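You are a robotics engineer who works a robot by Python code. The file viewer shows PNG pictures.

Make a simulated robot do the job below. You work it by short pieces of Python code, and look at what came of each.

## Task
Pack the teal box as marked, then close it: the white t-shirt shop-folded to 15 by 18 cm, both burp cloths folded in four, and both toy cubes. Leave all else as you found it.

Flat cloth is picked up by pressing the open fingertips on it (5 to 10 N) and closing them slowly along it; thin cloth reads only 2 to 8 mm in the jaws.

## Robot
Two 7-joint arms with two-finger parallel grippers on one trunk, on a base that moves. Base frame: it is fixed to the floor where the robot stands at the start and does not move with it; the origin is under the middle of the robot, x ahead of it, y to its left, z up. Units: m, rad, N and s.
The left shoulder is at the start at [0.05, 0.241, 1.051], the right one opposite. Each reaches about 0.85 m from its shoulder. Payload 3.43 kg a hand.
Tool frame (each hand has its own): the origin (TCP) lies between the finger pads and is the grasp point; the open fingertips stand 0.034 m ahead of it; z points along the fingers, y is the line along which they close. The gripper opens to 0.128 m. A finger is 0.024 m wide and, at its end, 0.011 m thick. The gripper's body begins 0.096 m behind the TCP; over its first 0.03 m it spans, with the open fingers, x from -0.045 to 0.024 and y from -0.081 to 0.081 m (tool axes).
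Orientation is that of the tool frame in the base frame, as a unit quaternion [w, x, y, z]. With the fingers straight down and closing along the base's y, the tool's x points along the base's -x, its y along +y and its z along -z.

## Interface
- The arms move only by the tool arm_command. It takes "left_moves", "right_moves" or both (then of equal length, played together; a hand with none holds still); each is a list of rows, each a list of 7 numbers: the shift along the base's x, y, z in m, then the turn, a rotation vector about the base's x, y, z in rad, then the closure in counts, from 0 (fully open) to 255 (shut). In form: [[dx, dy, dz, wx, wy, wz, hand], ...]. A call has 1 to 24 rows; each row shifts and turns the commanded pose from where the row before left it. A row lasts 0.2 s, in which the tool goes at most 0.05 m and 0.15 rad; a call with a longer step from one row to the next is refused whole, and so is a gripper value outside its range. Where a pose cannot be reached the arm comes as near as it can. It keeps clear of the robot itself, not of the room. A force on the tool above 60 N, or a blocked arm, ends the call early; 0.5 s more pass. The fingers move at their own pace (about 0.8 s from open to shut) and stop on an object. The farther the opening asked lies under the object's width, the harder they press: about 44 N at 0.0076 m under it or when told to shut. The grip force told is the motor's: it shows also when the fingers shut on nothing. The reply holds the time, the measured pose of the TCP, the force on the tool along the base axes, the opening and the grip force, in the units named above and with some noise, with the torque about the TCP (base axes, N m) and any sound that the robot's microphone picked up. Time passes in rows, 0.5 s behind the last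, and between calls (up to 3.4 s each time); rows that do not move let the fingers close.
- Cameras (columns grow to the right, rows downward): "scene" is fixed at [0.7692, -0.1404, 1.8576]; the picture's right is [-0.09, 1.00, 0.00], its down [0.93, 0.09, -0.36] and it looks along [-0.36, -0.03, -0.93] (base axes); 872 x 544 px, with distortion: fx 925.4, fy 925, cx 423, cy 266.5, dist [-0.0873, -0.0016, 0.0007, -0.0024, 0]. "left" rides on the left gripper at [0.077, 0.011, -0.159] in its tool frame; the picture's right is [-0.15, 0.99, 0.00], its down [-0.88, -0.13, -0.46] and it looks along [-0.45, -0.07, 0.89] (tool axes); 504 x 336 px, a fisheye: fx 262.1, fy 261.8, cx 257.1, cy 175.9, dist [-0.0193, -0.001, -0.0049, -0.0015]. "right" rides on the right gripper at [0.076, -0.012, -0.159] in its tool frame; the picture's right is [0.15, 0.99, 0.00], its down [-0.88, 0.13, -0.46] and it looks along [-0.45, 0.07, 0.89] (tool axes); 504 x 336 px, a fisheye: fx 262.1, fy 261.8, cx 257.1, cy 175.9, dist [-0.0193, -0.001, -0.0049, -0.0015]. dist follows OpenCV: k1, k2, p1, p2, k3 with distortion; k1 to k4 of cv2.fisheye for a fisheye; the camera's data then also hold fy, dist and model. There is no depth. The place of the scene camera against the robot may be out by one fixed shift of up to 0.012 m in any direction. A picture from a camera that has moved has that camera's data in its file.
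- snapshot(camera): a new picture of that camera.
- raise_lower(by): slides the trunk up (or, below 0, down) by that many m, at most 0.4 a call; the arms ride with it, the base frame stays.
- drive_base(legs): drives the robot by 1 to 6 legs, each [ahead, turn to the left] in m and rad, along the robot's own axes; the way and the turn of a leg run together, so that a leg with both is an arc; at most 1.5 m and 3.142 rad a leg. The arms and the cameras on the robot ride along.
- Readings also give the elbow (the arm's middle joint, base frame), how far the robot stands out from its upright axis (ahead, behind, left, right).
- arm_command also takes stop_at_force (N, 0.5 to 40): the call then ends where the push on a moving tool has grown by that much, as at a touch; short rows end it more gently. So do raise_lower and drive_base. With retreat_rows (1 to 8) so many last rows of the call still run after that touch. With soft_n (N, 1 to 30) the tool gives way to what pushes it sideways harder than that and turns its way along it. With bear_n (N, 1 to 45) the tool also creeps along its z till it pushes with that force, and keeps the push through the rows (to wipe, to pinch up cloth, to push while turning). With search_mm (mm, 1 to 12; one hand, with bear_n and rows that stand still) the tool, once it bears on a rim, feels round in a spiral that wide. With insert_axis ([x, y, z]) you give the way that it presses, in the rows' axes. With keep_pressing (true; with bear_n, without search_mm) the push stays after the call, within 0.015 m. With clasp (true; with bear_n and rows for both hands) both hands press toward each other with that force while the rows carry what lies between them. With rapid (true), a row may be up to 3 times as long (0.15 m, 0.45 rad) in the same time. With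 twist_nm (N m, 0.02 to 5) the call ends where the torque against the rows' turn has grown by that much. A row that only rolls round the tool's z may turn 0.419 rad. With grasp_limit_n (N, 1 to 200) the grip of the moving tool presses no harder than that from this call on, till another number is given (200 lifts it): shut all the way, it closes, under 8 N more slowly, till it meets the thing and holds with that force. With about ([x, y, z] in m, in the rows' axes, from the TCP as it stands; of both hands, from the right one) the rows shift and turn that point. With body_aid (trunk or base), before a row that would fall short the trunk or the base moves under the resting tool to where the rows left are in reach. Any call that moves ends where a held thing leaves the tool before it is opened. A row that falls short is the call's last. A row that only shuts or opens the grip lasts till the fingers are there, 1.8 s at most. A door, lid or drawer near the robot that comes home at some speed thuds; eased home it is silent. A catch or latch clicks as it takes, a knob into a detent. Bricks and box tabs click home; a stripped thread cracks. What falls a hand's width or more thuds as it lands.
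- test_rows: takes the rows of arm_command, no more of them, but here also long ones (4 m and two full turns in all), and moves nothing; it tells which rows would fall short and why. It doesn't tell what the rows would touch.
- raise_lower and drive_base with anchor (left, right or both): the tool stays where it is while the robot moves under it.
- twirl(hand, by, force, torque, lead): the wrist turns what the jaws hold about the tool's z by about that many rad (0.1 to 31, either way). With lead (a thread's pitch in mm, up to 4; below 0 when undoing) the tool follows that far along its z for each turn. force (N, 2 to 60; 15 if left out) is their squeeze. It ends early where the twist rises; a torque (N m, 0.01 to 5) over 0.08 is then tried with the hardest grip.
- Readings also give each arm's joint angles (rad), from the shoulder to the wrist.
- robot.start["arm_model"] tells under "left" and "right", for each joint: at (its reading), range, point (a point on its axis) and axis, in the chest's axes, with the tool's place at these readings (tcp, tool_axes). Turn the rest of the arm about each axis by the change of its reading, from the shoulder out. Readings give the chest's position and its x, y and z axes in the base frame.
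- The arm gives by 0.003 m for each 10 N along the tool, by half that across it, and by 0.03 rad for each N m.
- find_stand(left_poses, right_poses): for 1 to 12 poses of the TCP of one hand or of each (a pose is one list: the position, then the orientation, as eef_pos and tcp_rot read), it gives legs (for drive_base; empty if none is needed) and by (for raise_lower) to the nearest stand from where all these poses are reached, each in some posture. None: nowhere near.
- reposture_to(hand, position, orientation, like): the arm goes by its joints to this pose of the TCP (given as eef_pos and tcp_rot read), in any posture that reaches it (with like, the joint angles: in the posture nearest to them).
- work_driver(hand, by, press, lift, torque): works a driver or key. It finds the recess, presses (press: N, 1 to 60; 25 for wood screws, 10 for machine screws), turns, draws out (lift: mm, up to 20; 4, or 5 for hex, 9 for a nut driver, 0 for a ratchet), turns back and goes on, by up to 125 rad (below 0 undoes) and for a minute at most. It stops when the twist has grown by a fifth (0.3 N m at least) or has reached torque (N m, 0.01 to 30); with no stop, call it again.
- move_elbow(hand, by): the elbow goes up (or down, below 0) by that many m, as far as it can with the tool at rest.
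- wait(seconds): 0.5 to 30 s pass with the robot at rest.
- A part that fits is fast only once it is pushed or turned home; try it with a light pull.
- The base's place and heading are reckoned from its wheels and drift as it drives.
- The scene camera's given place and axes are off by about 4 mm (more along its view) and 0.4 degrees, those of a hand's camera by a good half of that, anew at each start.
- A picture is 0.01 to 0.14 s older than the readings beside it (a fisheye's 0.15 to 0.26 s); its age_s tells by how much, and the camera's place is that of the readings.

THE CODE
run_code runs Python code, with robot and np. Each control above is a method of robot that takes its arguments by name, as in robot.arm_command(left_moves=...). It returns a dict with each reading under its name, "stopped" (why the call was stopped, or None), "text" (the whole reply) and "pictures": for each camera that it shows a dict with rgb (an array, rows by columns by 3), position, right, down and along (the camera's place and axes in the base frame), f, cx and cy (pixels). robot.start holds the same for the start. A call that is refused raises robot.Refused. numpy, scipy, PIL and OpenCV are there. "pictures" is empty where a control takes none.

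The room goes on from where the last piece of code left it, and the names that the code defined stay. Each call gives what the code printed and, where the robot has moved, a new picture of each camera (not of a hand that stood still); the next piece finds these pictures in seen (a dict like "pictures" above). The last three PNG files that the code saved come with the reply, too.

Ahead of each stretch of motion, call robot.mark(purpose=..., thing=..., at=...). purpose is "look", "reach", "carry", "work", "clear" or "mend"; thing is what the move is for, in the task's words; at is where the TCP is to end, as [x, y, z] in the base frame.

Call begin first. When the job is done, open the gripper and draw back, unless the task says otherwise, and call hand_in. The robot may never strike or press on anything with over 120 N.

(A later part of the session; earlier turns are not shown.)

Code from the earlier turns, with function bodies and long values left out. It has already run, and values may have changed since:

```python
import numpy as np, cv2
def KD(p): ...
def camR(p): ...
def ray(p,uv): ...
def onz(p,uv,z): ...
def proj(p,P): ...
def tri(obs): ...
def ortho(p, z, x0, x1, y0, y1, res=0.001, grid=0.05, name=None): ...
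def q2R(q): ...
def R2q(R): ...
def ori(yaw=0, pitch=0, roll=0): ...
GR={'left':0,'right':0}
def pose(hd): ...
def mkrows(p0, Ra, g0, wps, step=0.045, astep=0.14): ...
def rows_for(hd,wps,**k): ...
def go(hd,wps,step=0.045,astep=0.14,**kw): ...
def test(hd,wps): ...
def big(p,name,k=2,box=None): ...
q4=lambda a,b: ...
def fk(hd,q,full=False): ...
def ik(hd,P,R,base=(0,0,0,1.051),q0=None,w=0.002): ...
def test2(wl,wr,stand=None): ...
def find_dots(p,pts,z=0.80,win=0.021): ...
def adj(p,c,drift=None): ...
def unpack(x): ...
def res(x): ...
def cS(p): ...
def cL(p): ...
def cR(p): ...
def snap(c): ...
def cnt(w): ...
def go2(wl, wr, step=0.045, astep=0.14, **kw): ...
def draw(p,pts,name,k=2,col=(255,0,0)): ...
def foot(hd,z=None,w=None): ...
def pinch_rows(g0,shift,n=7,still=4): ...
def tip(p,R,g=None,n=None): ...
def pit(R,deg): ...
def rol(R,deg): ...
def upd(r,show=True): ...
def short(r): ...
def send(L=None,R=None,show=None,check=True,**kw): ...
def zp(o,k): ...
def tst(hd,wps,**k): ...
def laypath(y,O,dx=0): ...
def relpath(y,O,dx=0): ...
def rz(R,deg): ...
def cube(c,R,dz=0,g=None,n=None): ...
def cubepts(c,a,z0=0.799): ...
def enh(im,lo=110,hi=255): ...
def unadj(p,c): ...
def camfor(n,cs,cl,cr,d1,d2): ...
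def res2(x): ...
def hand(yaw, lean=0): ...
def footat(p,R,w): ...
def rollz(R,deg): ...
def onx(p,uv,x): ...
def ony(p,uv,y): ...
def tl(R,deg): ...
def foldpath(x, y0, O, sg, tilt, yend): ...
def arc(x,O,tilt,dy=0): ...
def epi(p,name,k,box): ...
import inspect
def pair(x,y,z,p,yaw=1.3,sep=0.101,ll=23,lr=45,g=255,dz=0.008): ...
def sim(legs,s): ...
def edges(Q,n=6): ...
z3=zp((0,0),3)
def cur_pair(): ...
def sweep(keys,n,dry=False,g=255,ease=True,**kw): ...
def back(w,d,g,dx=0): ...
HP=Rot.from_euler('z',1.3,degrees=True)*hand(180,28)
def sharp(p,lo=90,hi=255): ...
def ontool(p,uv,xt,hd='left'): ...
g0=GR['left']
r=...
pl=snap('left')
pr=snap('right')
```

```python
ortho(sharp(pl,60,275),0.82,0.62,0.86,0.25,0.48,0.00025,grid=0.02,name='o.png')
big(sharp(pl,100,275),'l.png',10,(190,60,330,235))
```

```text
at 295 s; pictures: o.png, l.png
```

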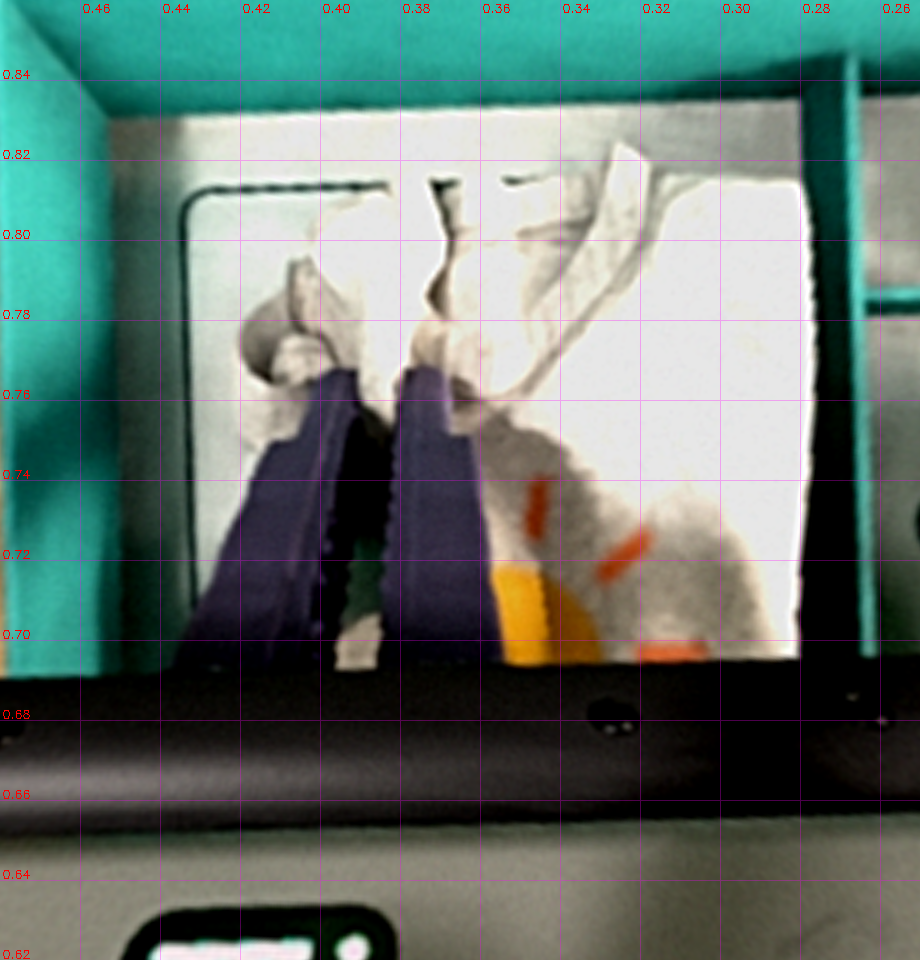

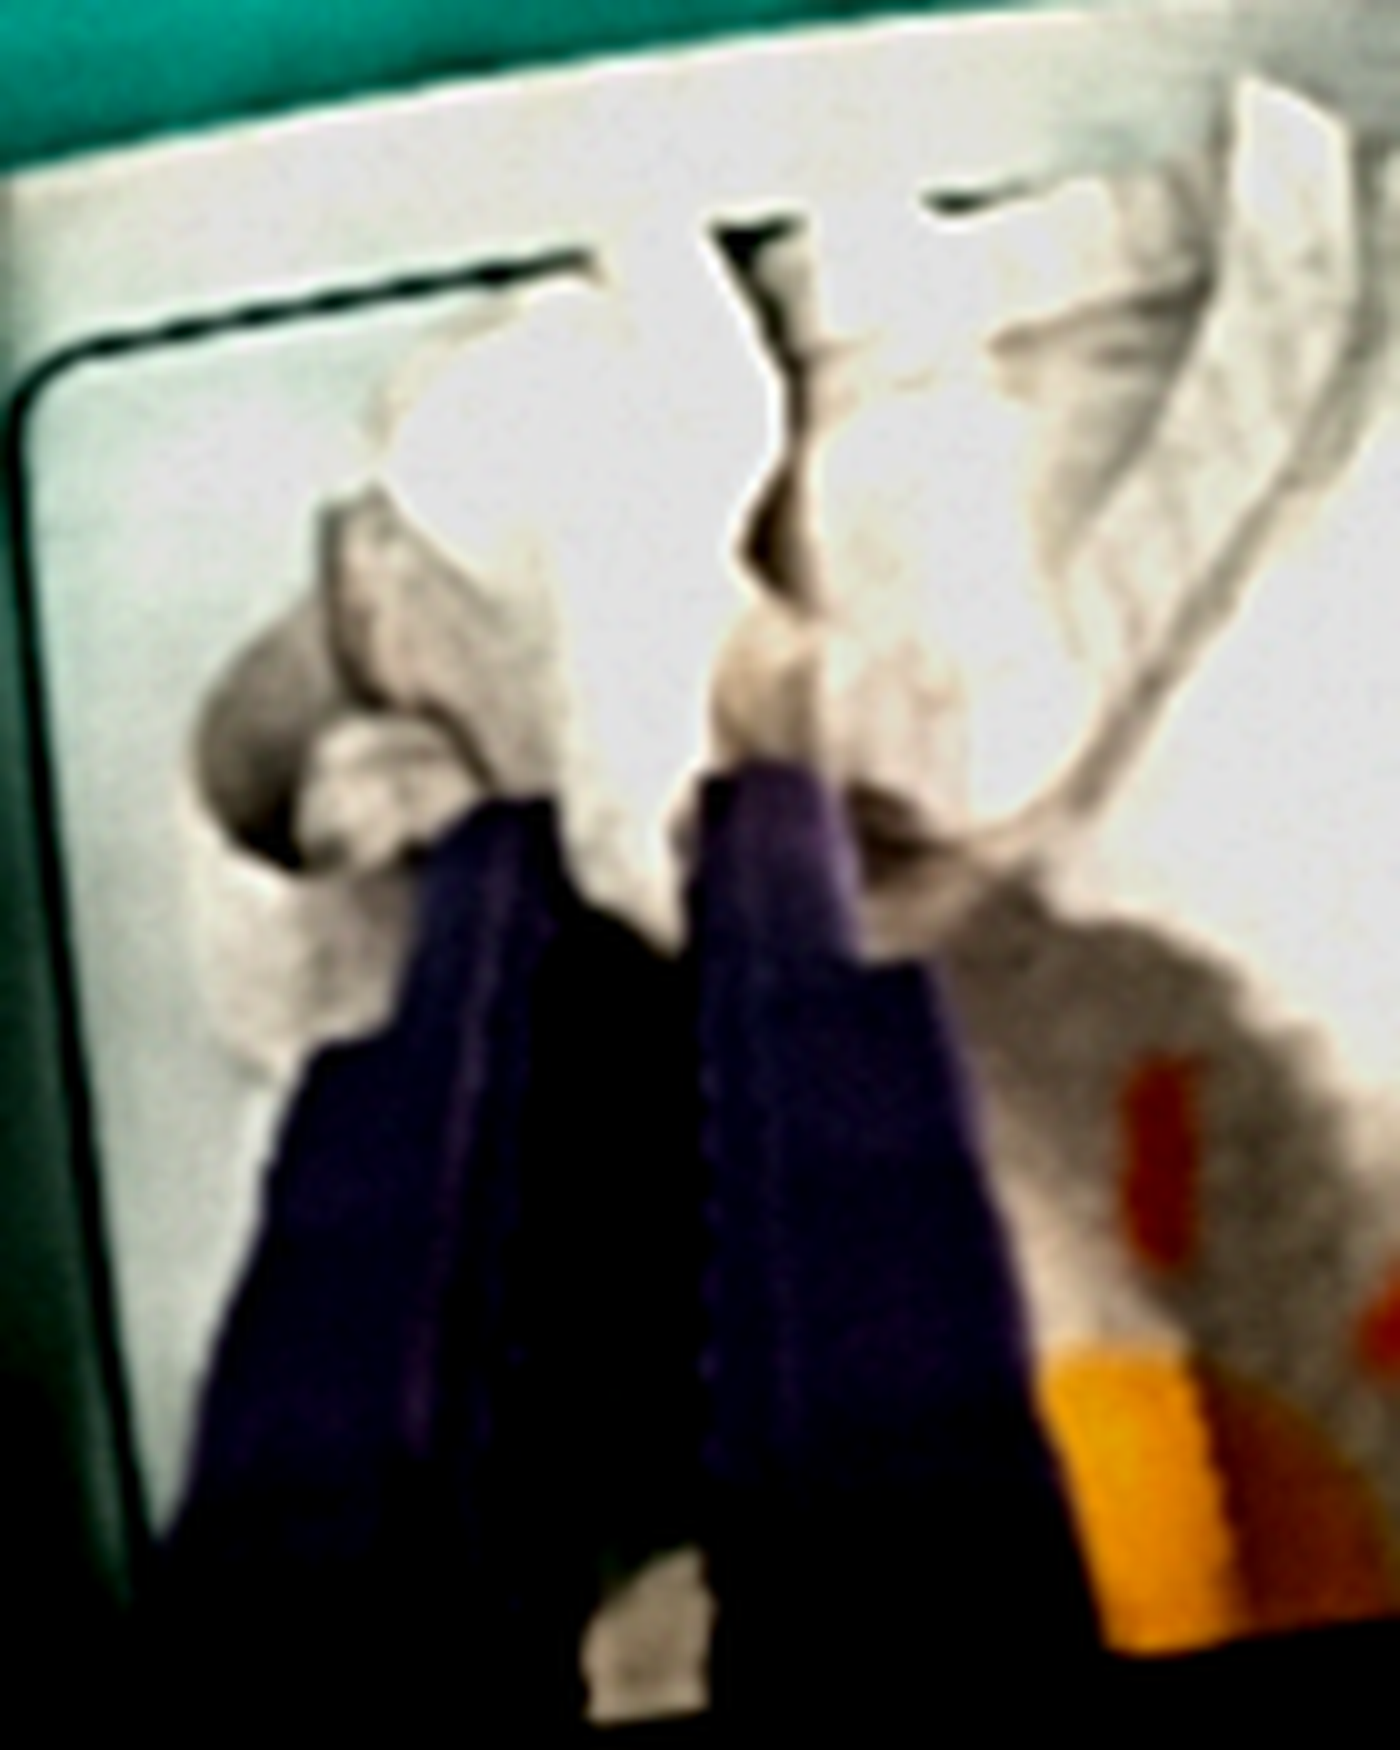

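```python
def HT(r_): return rol(HP,-r_)
wps=[tip([0.754,0.378,0.845],HT(8),255,2),tip([0.748,0.364,0.874],HT(20),255,2),tip([0.751,0.356,0.853],HT(32),255,2),tip([0.756,0.376,0.834],HT(36),255,3),tip([0.758,0.392,0.827],HT(36),255,3)]
print(tst('left',wps))
robot.mark(purpose='mend',thing='white t-shirt',at=[float(v) for v in wps[-1][0]])
r=go('left',wps)
pl=snap('left'); pr=snap('right')
big(pl,'l.png',3); big(sharp(pr,20,260),'r.png',7,(190,0,350,175))
```

```text
(12, 'every row is in reach')
t 300.6 stopped: None
  left [0.7422, 0.409, 0.8477] [0.301, 0.923, 0.084, 0.224] F [-3.0, -1.3, 2.4] w 0.0084 g 44.2
at 301 s; pictures: scene, left, l.png, r.png
```

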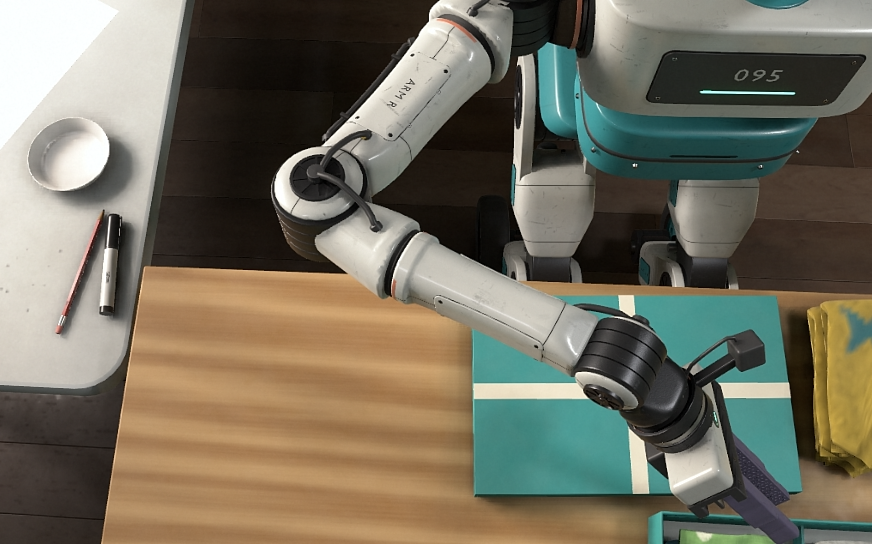

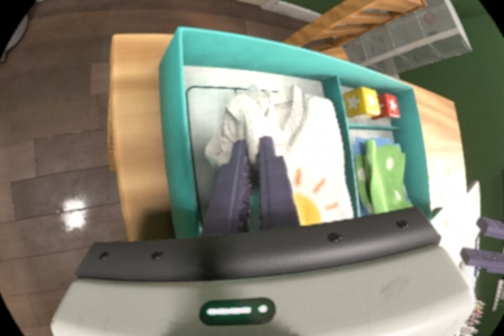

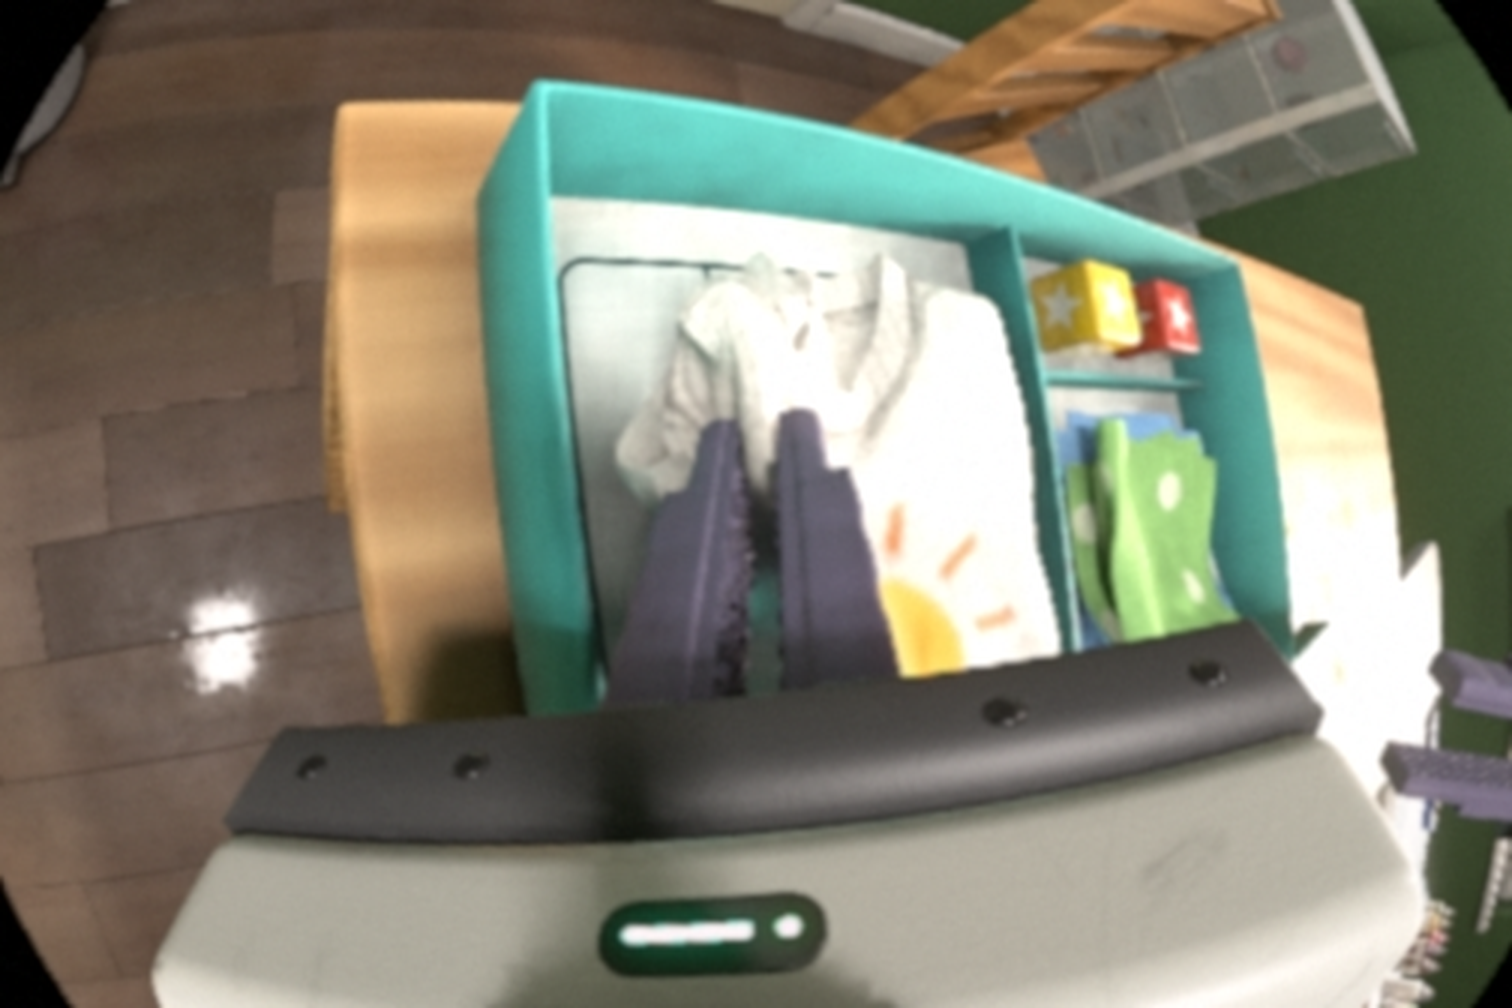

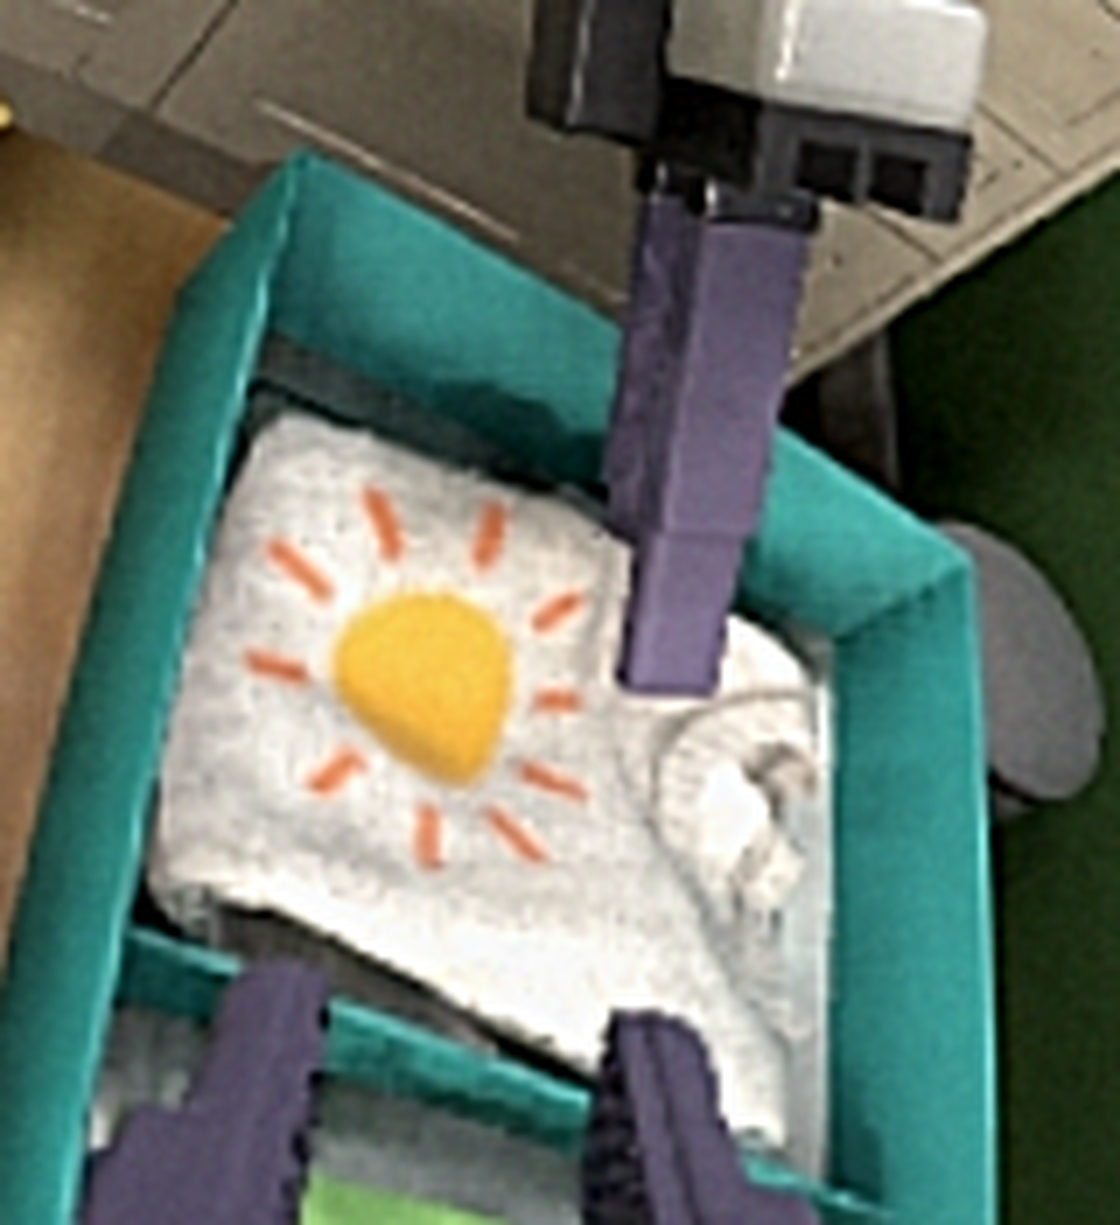

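```python
for z in (0.808,0.818,0.828): print(z,onz(pl,z3(615,450),z).round(4),onz(pl,z3(683,322),z).round(4),onz(pl,z3(1003,305),z).round(4),onz(pl,z3(1058,640),z).round(4))
ortho(sharp(pl,60,275),0.815,0.62,0.86,0.25,0.48,0.00025,grid=0.02,name='o.png')
ortho(sharp(pr,20,275),0.822,0.62,0.86,0.25,0.48,0.00025,grid=0.02,name='o2.png')
```

```text
0.808 [[0.7627 0.4274 0.808 ]] [[0.7996 0.4031 0.808 ]] [[0.818  0.2592 0.808 ]] [[0.6809 0.2501 0.808 ]]
0.818 [[0.7612 0.4314 0.818 ]] [[0.7962 0.4083 0.818 ]] [[0.8137 0.2718 0.818 ]] [[0.6837 0.2632 0.818 ]]
0.828 [[0.7598 0.4353 0.828 ]] [[0.7929 0.4135 0.828 ]] [[0.8094 0.2843 0.828 ]] [[0.6864 0.2762 0.828 ]]
at 301 s; pictures: o.png, o2.png
```

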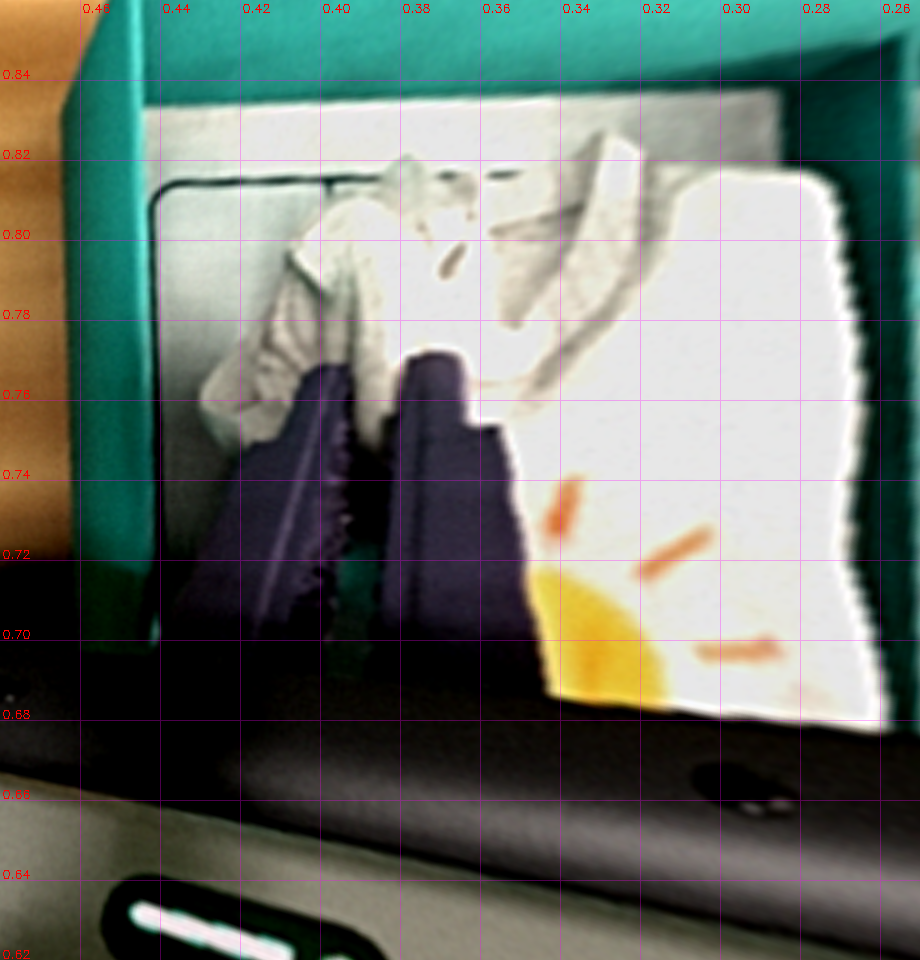

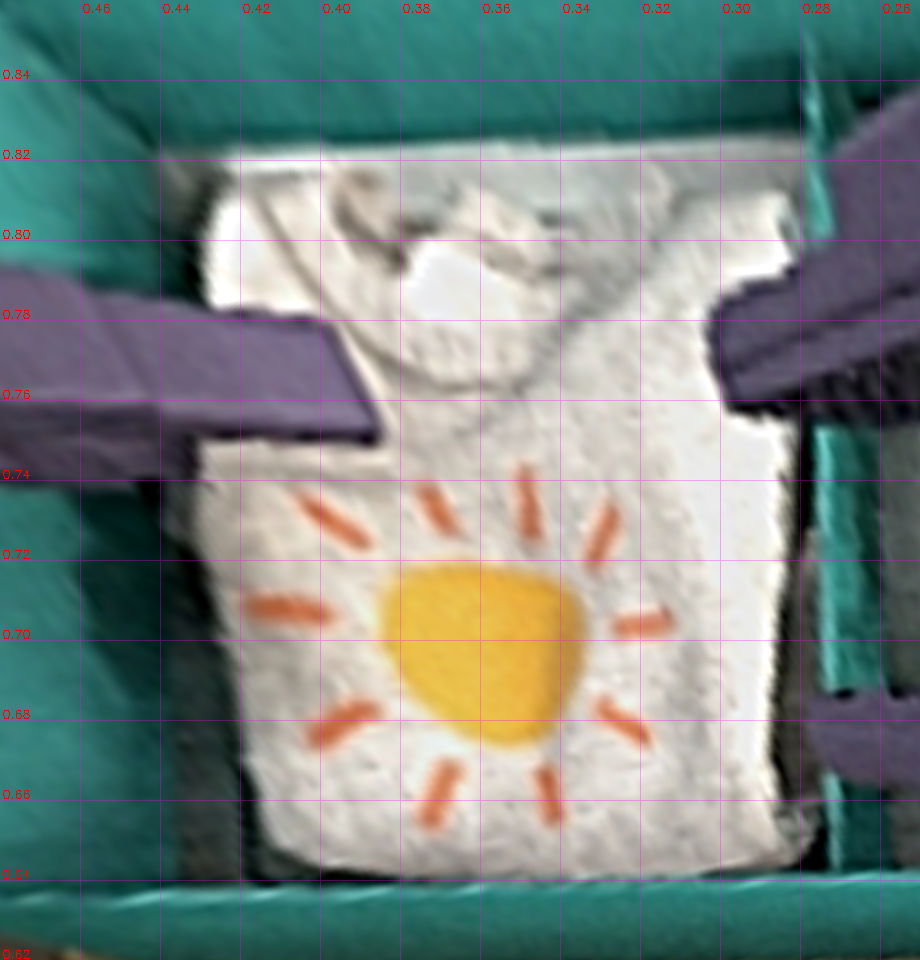

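```python
P,Rl=pose('left'); T=P+Rl.apply([0,0,.034]); ax=Rl.apply([0,0,1]); g1=cnt(0.019)
wps=[tip(T+[0,0,0.001],Rl,g1,1),tip(T+[0,0,0.002],Rl,g1,2),tip(T-ax*0.025+[0,0.001,0.003],Rl,g1,3),tip(T-ax*0.06+[0,0,0.01],Rl,cnt(0.03),2),tip([0.70,0.385,0.95],HT(8),cnt(0.10))]
print(tst('left',wps))
robot.mark(purpose='clear',thing='white t-shirt',at=[float(v) for v in wps[-1][0]])
r=go('left',wps)
pl=snap('left'); pr=snap('right')
big(pl,'l.png',3); big(sharp(pr,20,260),'r.png',7,(190,0,350,175))
ortho(sharp(pl,40,275),0.82,0.62,0.86,0.25,0.48,0.00025,grid=0.02,name='o.png')
```

```text
(12, 'every row is in reach')
t 304.4 stopped: None
  left [0.6833, 0.3889, 0.9794] [0.061, 0.968, 0.028, 0.244] F [-2.1, 1.0, -0.8] w 0.1002 g 0.1
at 304 s; pictures: scene, left, l.png, r.png, o.png
```

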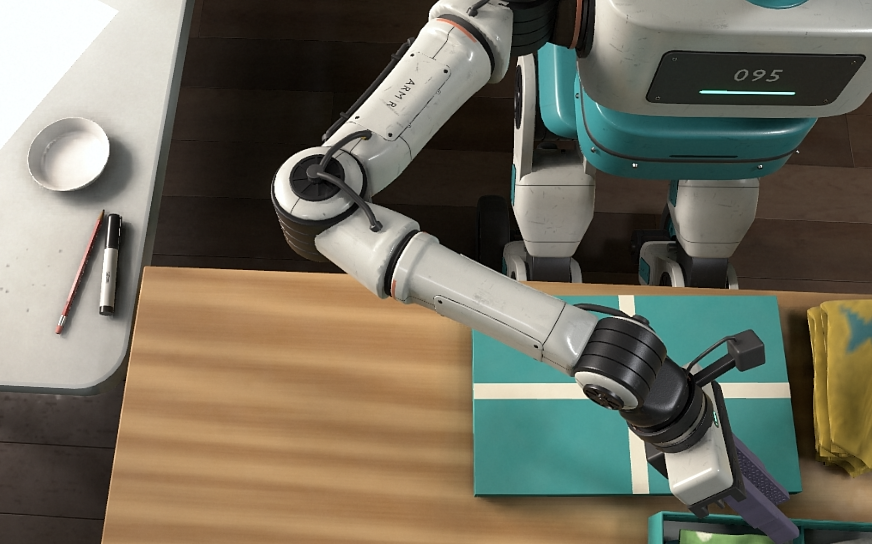

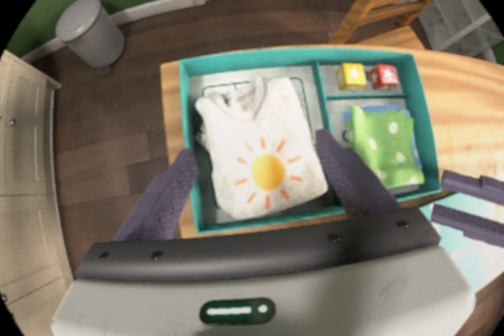

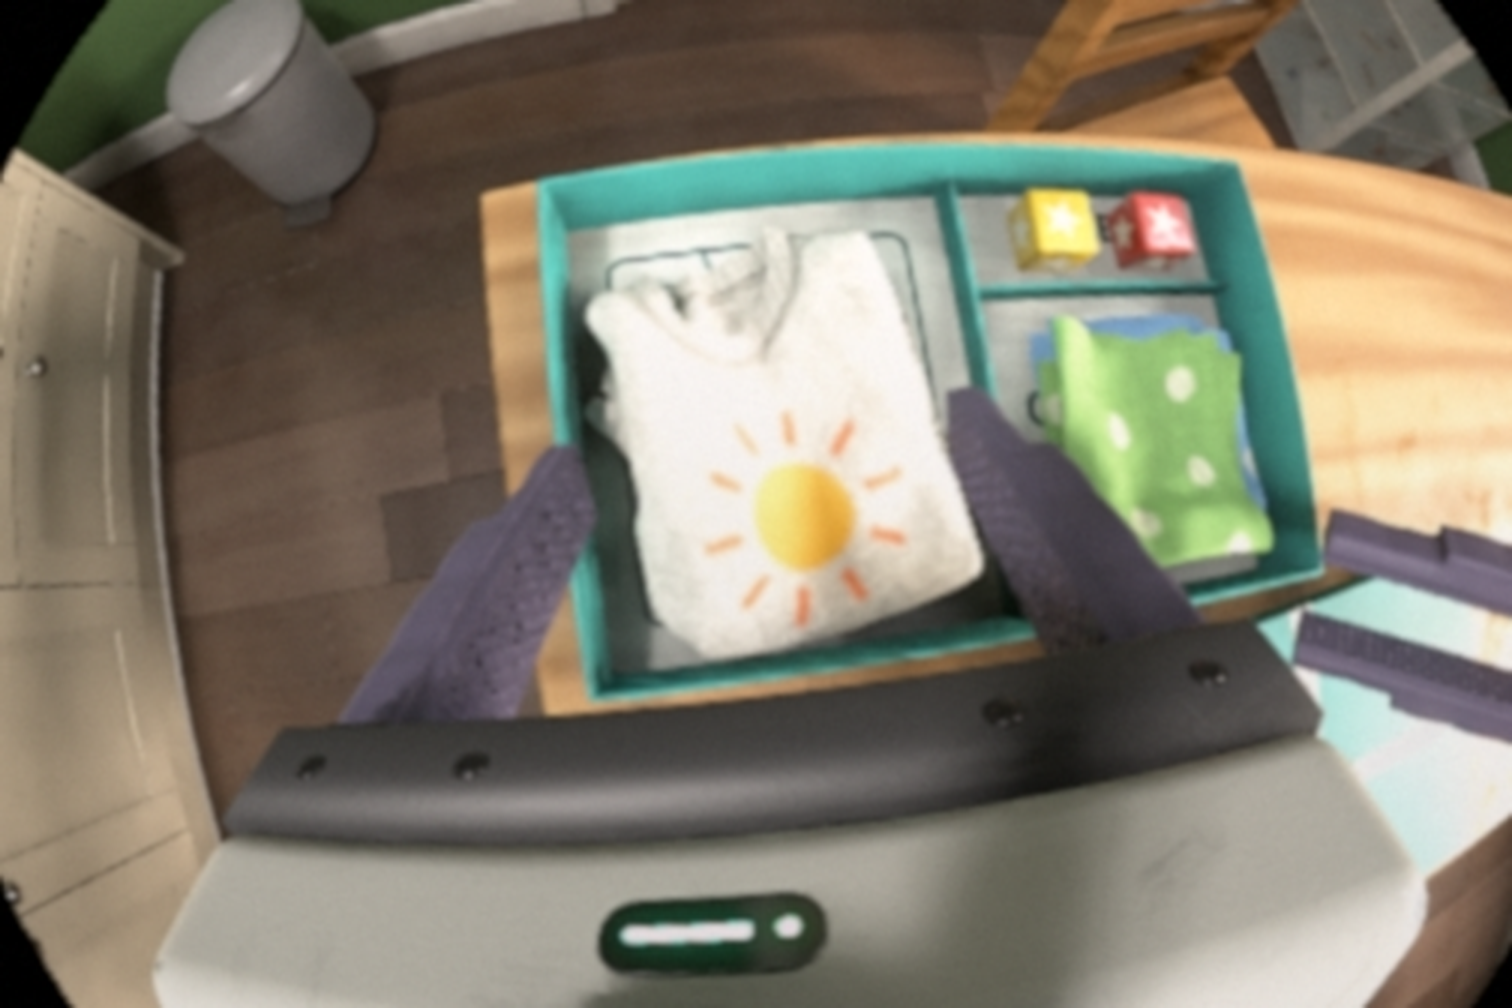

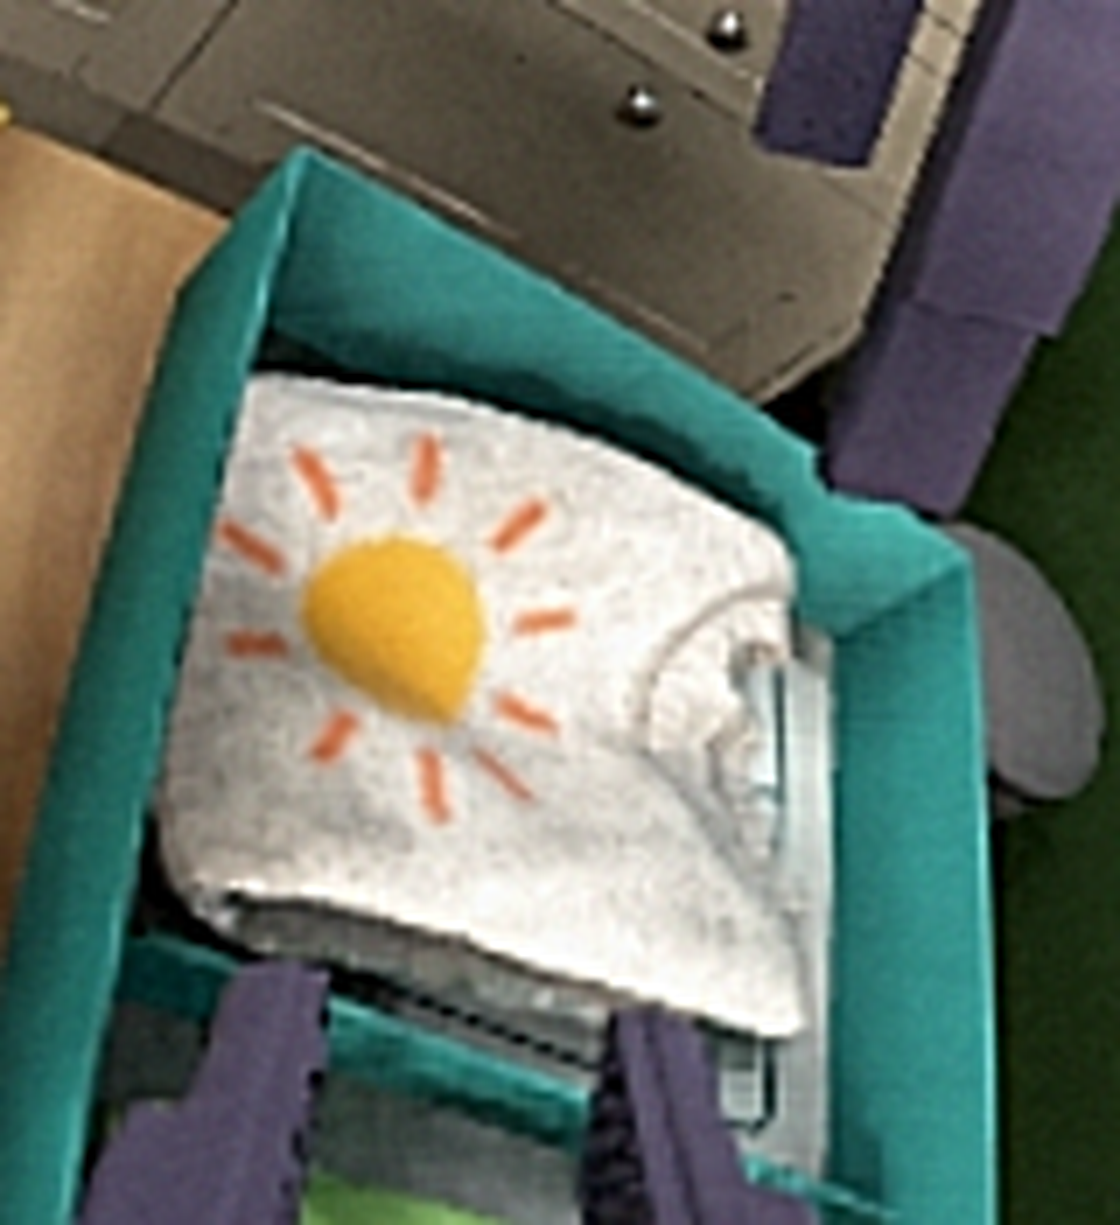

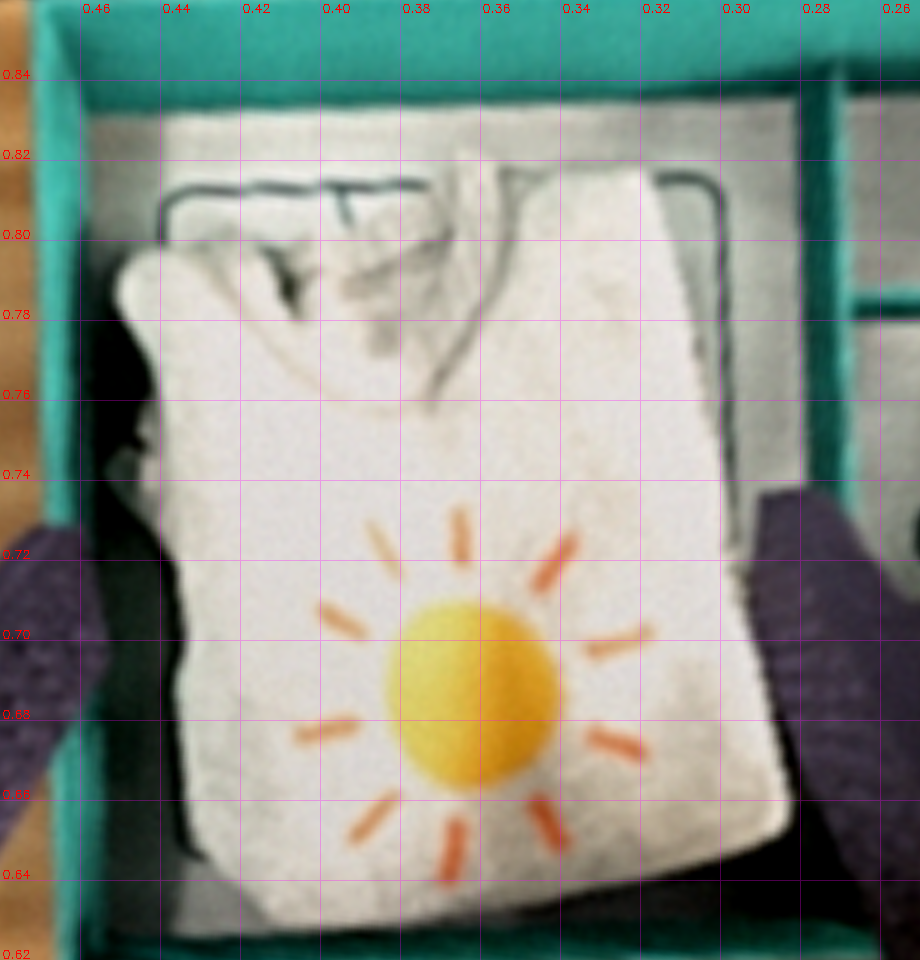

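```python
r7=zp((190,0),7)
pts={'sun':((805,516),(395,625)),'ray+y':((723,545),(428,468)),'ray far+y':((727,482),(520,526)),'ray far+y2':((745,438),(545,621)),'ray far':((789,428),(527,712)),'ray far-y':((843,437),(503,773)),'ray -y':((883,478),(433,786)),'ray near-y':((889,536),(335,737)),'ray near':((854,585),(256,644)),'ray near2':((804,605),(250,548)),'ray near+y':((757,591),(316,483)),
 'collar bottom':((765,360),(648,755)),'shoulder+y':((600,297),(790,560)),'shoulder-y':((862,232),(800,1030)),'crease-y':((982,570),(195,890)),'collar+y end':((625,292),(790,592))}
for k,(a_,b_) in pts.items(): print(k,tri([(pl,z3(*a_)),(pr,r7(*b_))]))
big(sharp(pl,10,275),'l.png',9,(180,60,340,230))
```

```text
sun (array([0.6849, 0.3629, 0.8278]), [0.0011, 0.0011])
ray+y (array([0.6773, 0.3983, 0.8414]), [0.0004, 0.0004])
ray far+y (array([0.7024, 0.3942, 0.8433]), [0.0, 0.0])
ray far+y2 (array([0.7215, 0.3846, 0.8294]), [0.0001, 0.0001])
ray far (array([0.7255, 0.3645, 0.8206]), [0.0001, 0.0001])
ray far-y (array([0.7187, 0.3417, 0.8248]), [0.0001, 0.0001])
ray -y (array([0.6989, 0.3269, 0.829 ]), [0.0001, 0.0001])
ray near-y (array([0.6738, 0.3271, 0.8296]), [0.0002, 0.0002])
ray near (array([0.6541, 0.3439, 0.8249]), [0.0001, 0.0001])
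ray near2 (array([0.6477, 0.3666, 0.8253]), [0.0002, 0.0002])
ray near+y (array([0.6563, 0.3863, 0.8322]), [0.0002, 0.0002])
collar bottom (array([0.7591, 0.3708, 0.821 ]), [0.0021, 0.0021])
shoulder+y (array([0.7891, 0.4411, 0.8386]), [0.0003, 0.0003])
shoulder-y (array([0.8186, 0.3188, 0.8177]), [0.0005, 0.0005])
crease-y (array([0.6538, 0.2843, 0.8229]), [0.0001, 0.0001])
collar+y end (array([0.7899, 0.4302, 0.8384]), [0.0001, 0.0001])
at 304 s; pictures: l.png
```

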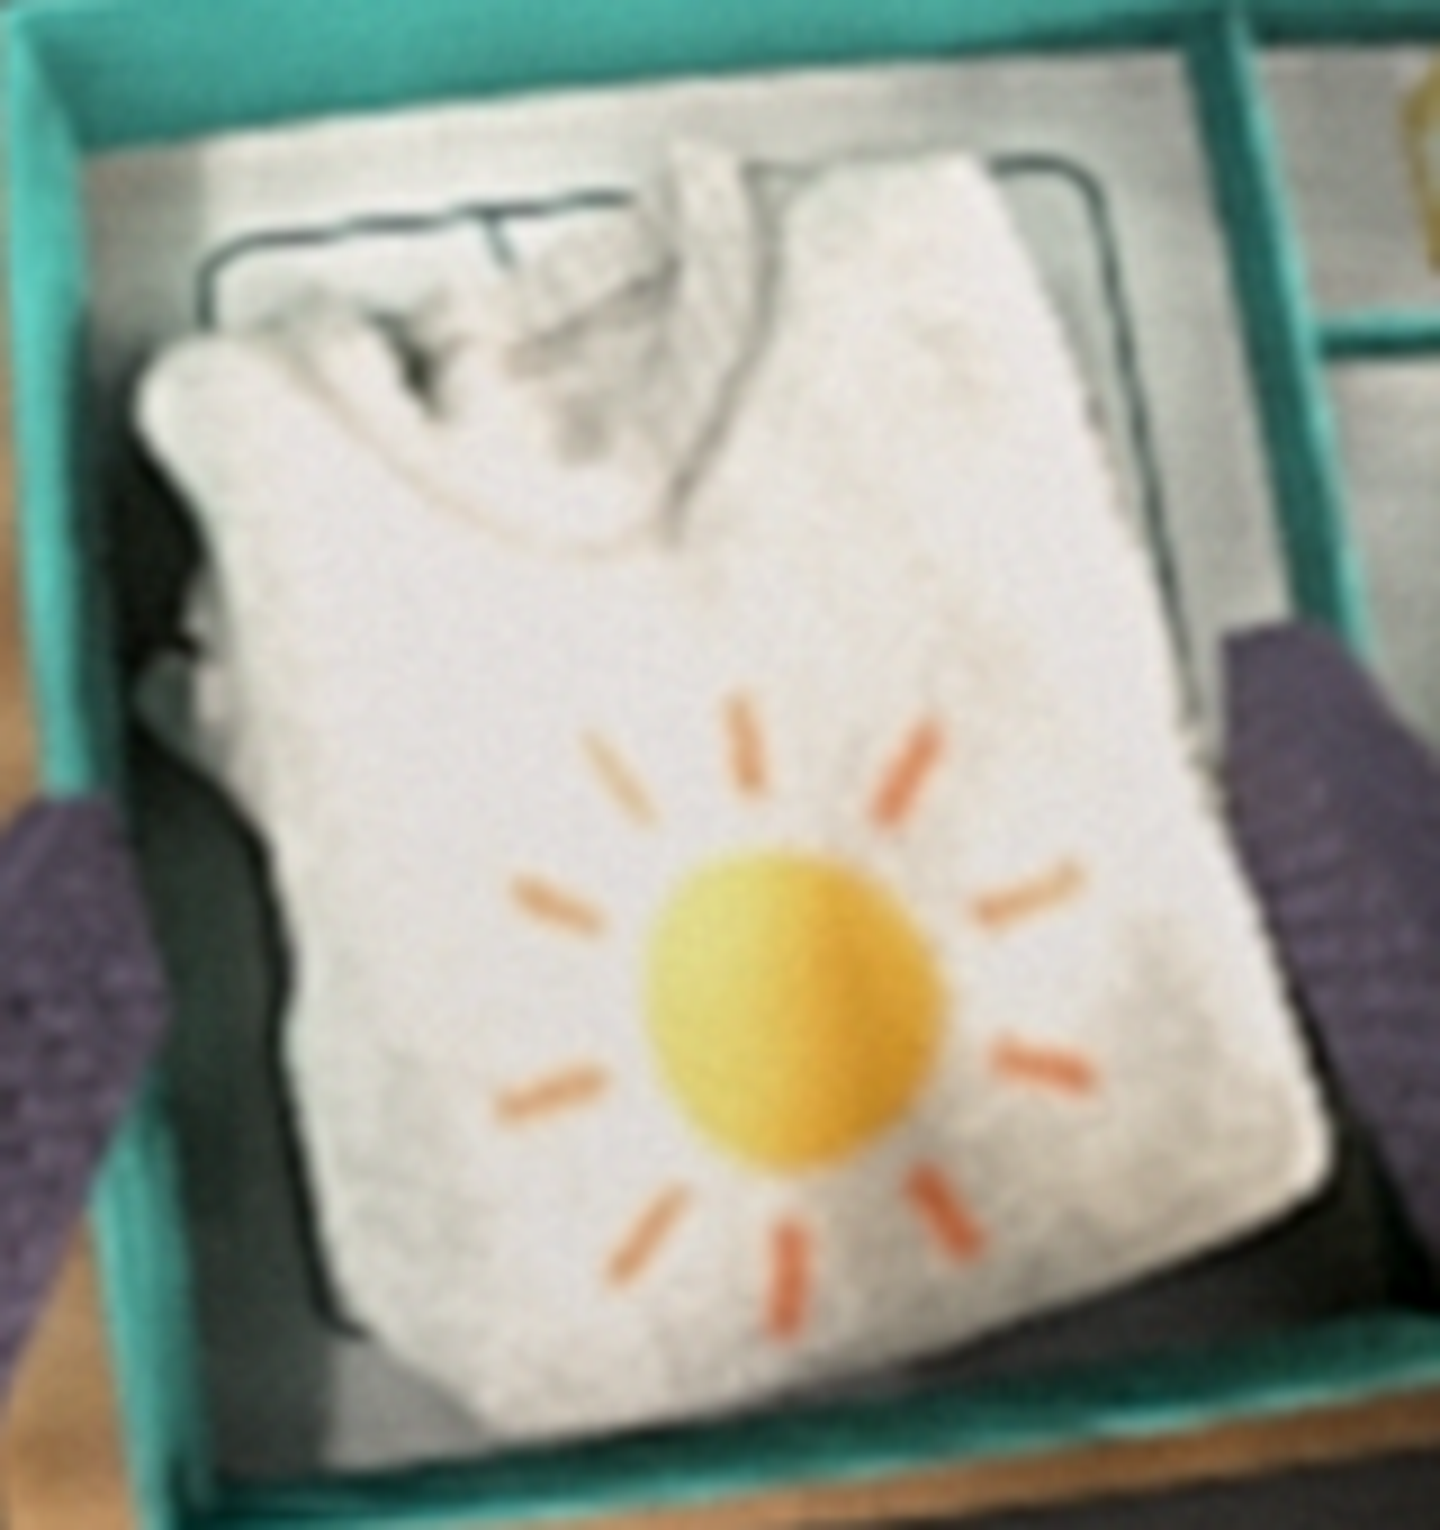

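```python
big(pr,'r.png',3)
print(tri([(pl,z3(1120,430)),(pr,z3(735,587))]),tri([(pl,z3(1180,385)),(pr,z3(755,705))]),tri([(pl,z3(1147,523)),(pr,z3(678,682))]),tri([(pl,z3(1200,470)),(pr,z3(678,682))]))
ortho(pl,0.83,0.61,0.86,0.09,0.29,0.00025,grid=0.02,name='o.png')
big(pl,'l.png',9,(330,90,440,200))
```

```text
(array([0.7123, 0.2035, 0.8219]), [0.0003, 0.0003]) (array([0.7361, 0.1548, 0.8121]), [0.0009, 0.0009]) (array([0.6808, 0.1689, 0.8053]), [0.0199, 0.0199]) (array([0.6901, 0.1565, 0.8215]), [0.0006, 0.0006])
at 304 s; pictures: r.png, o.png, l.png
```

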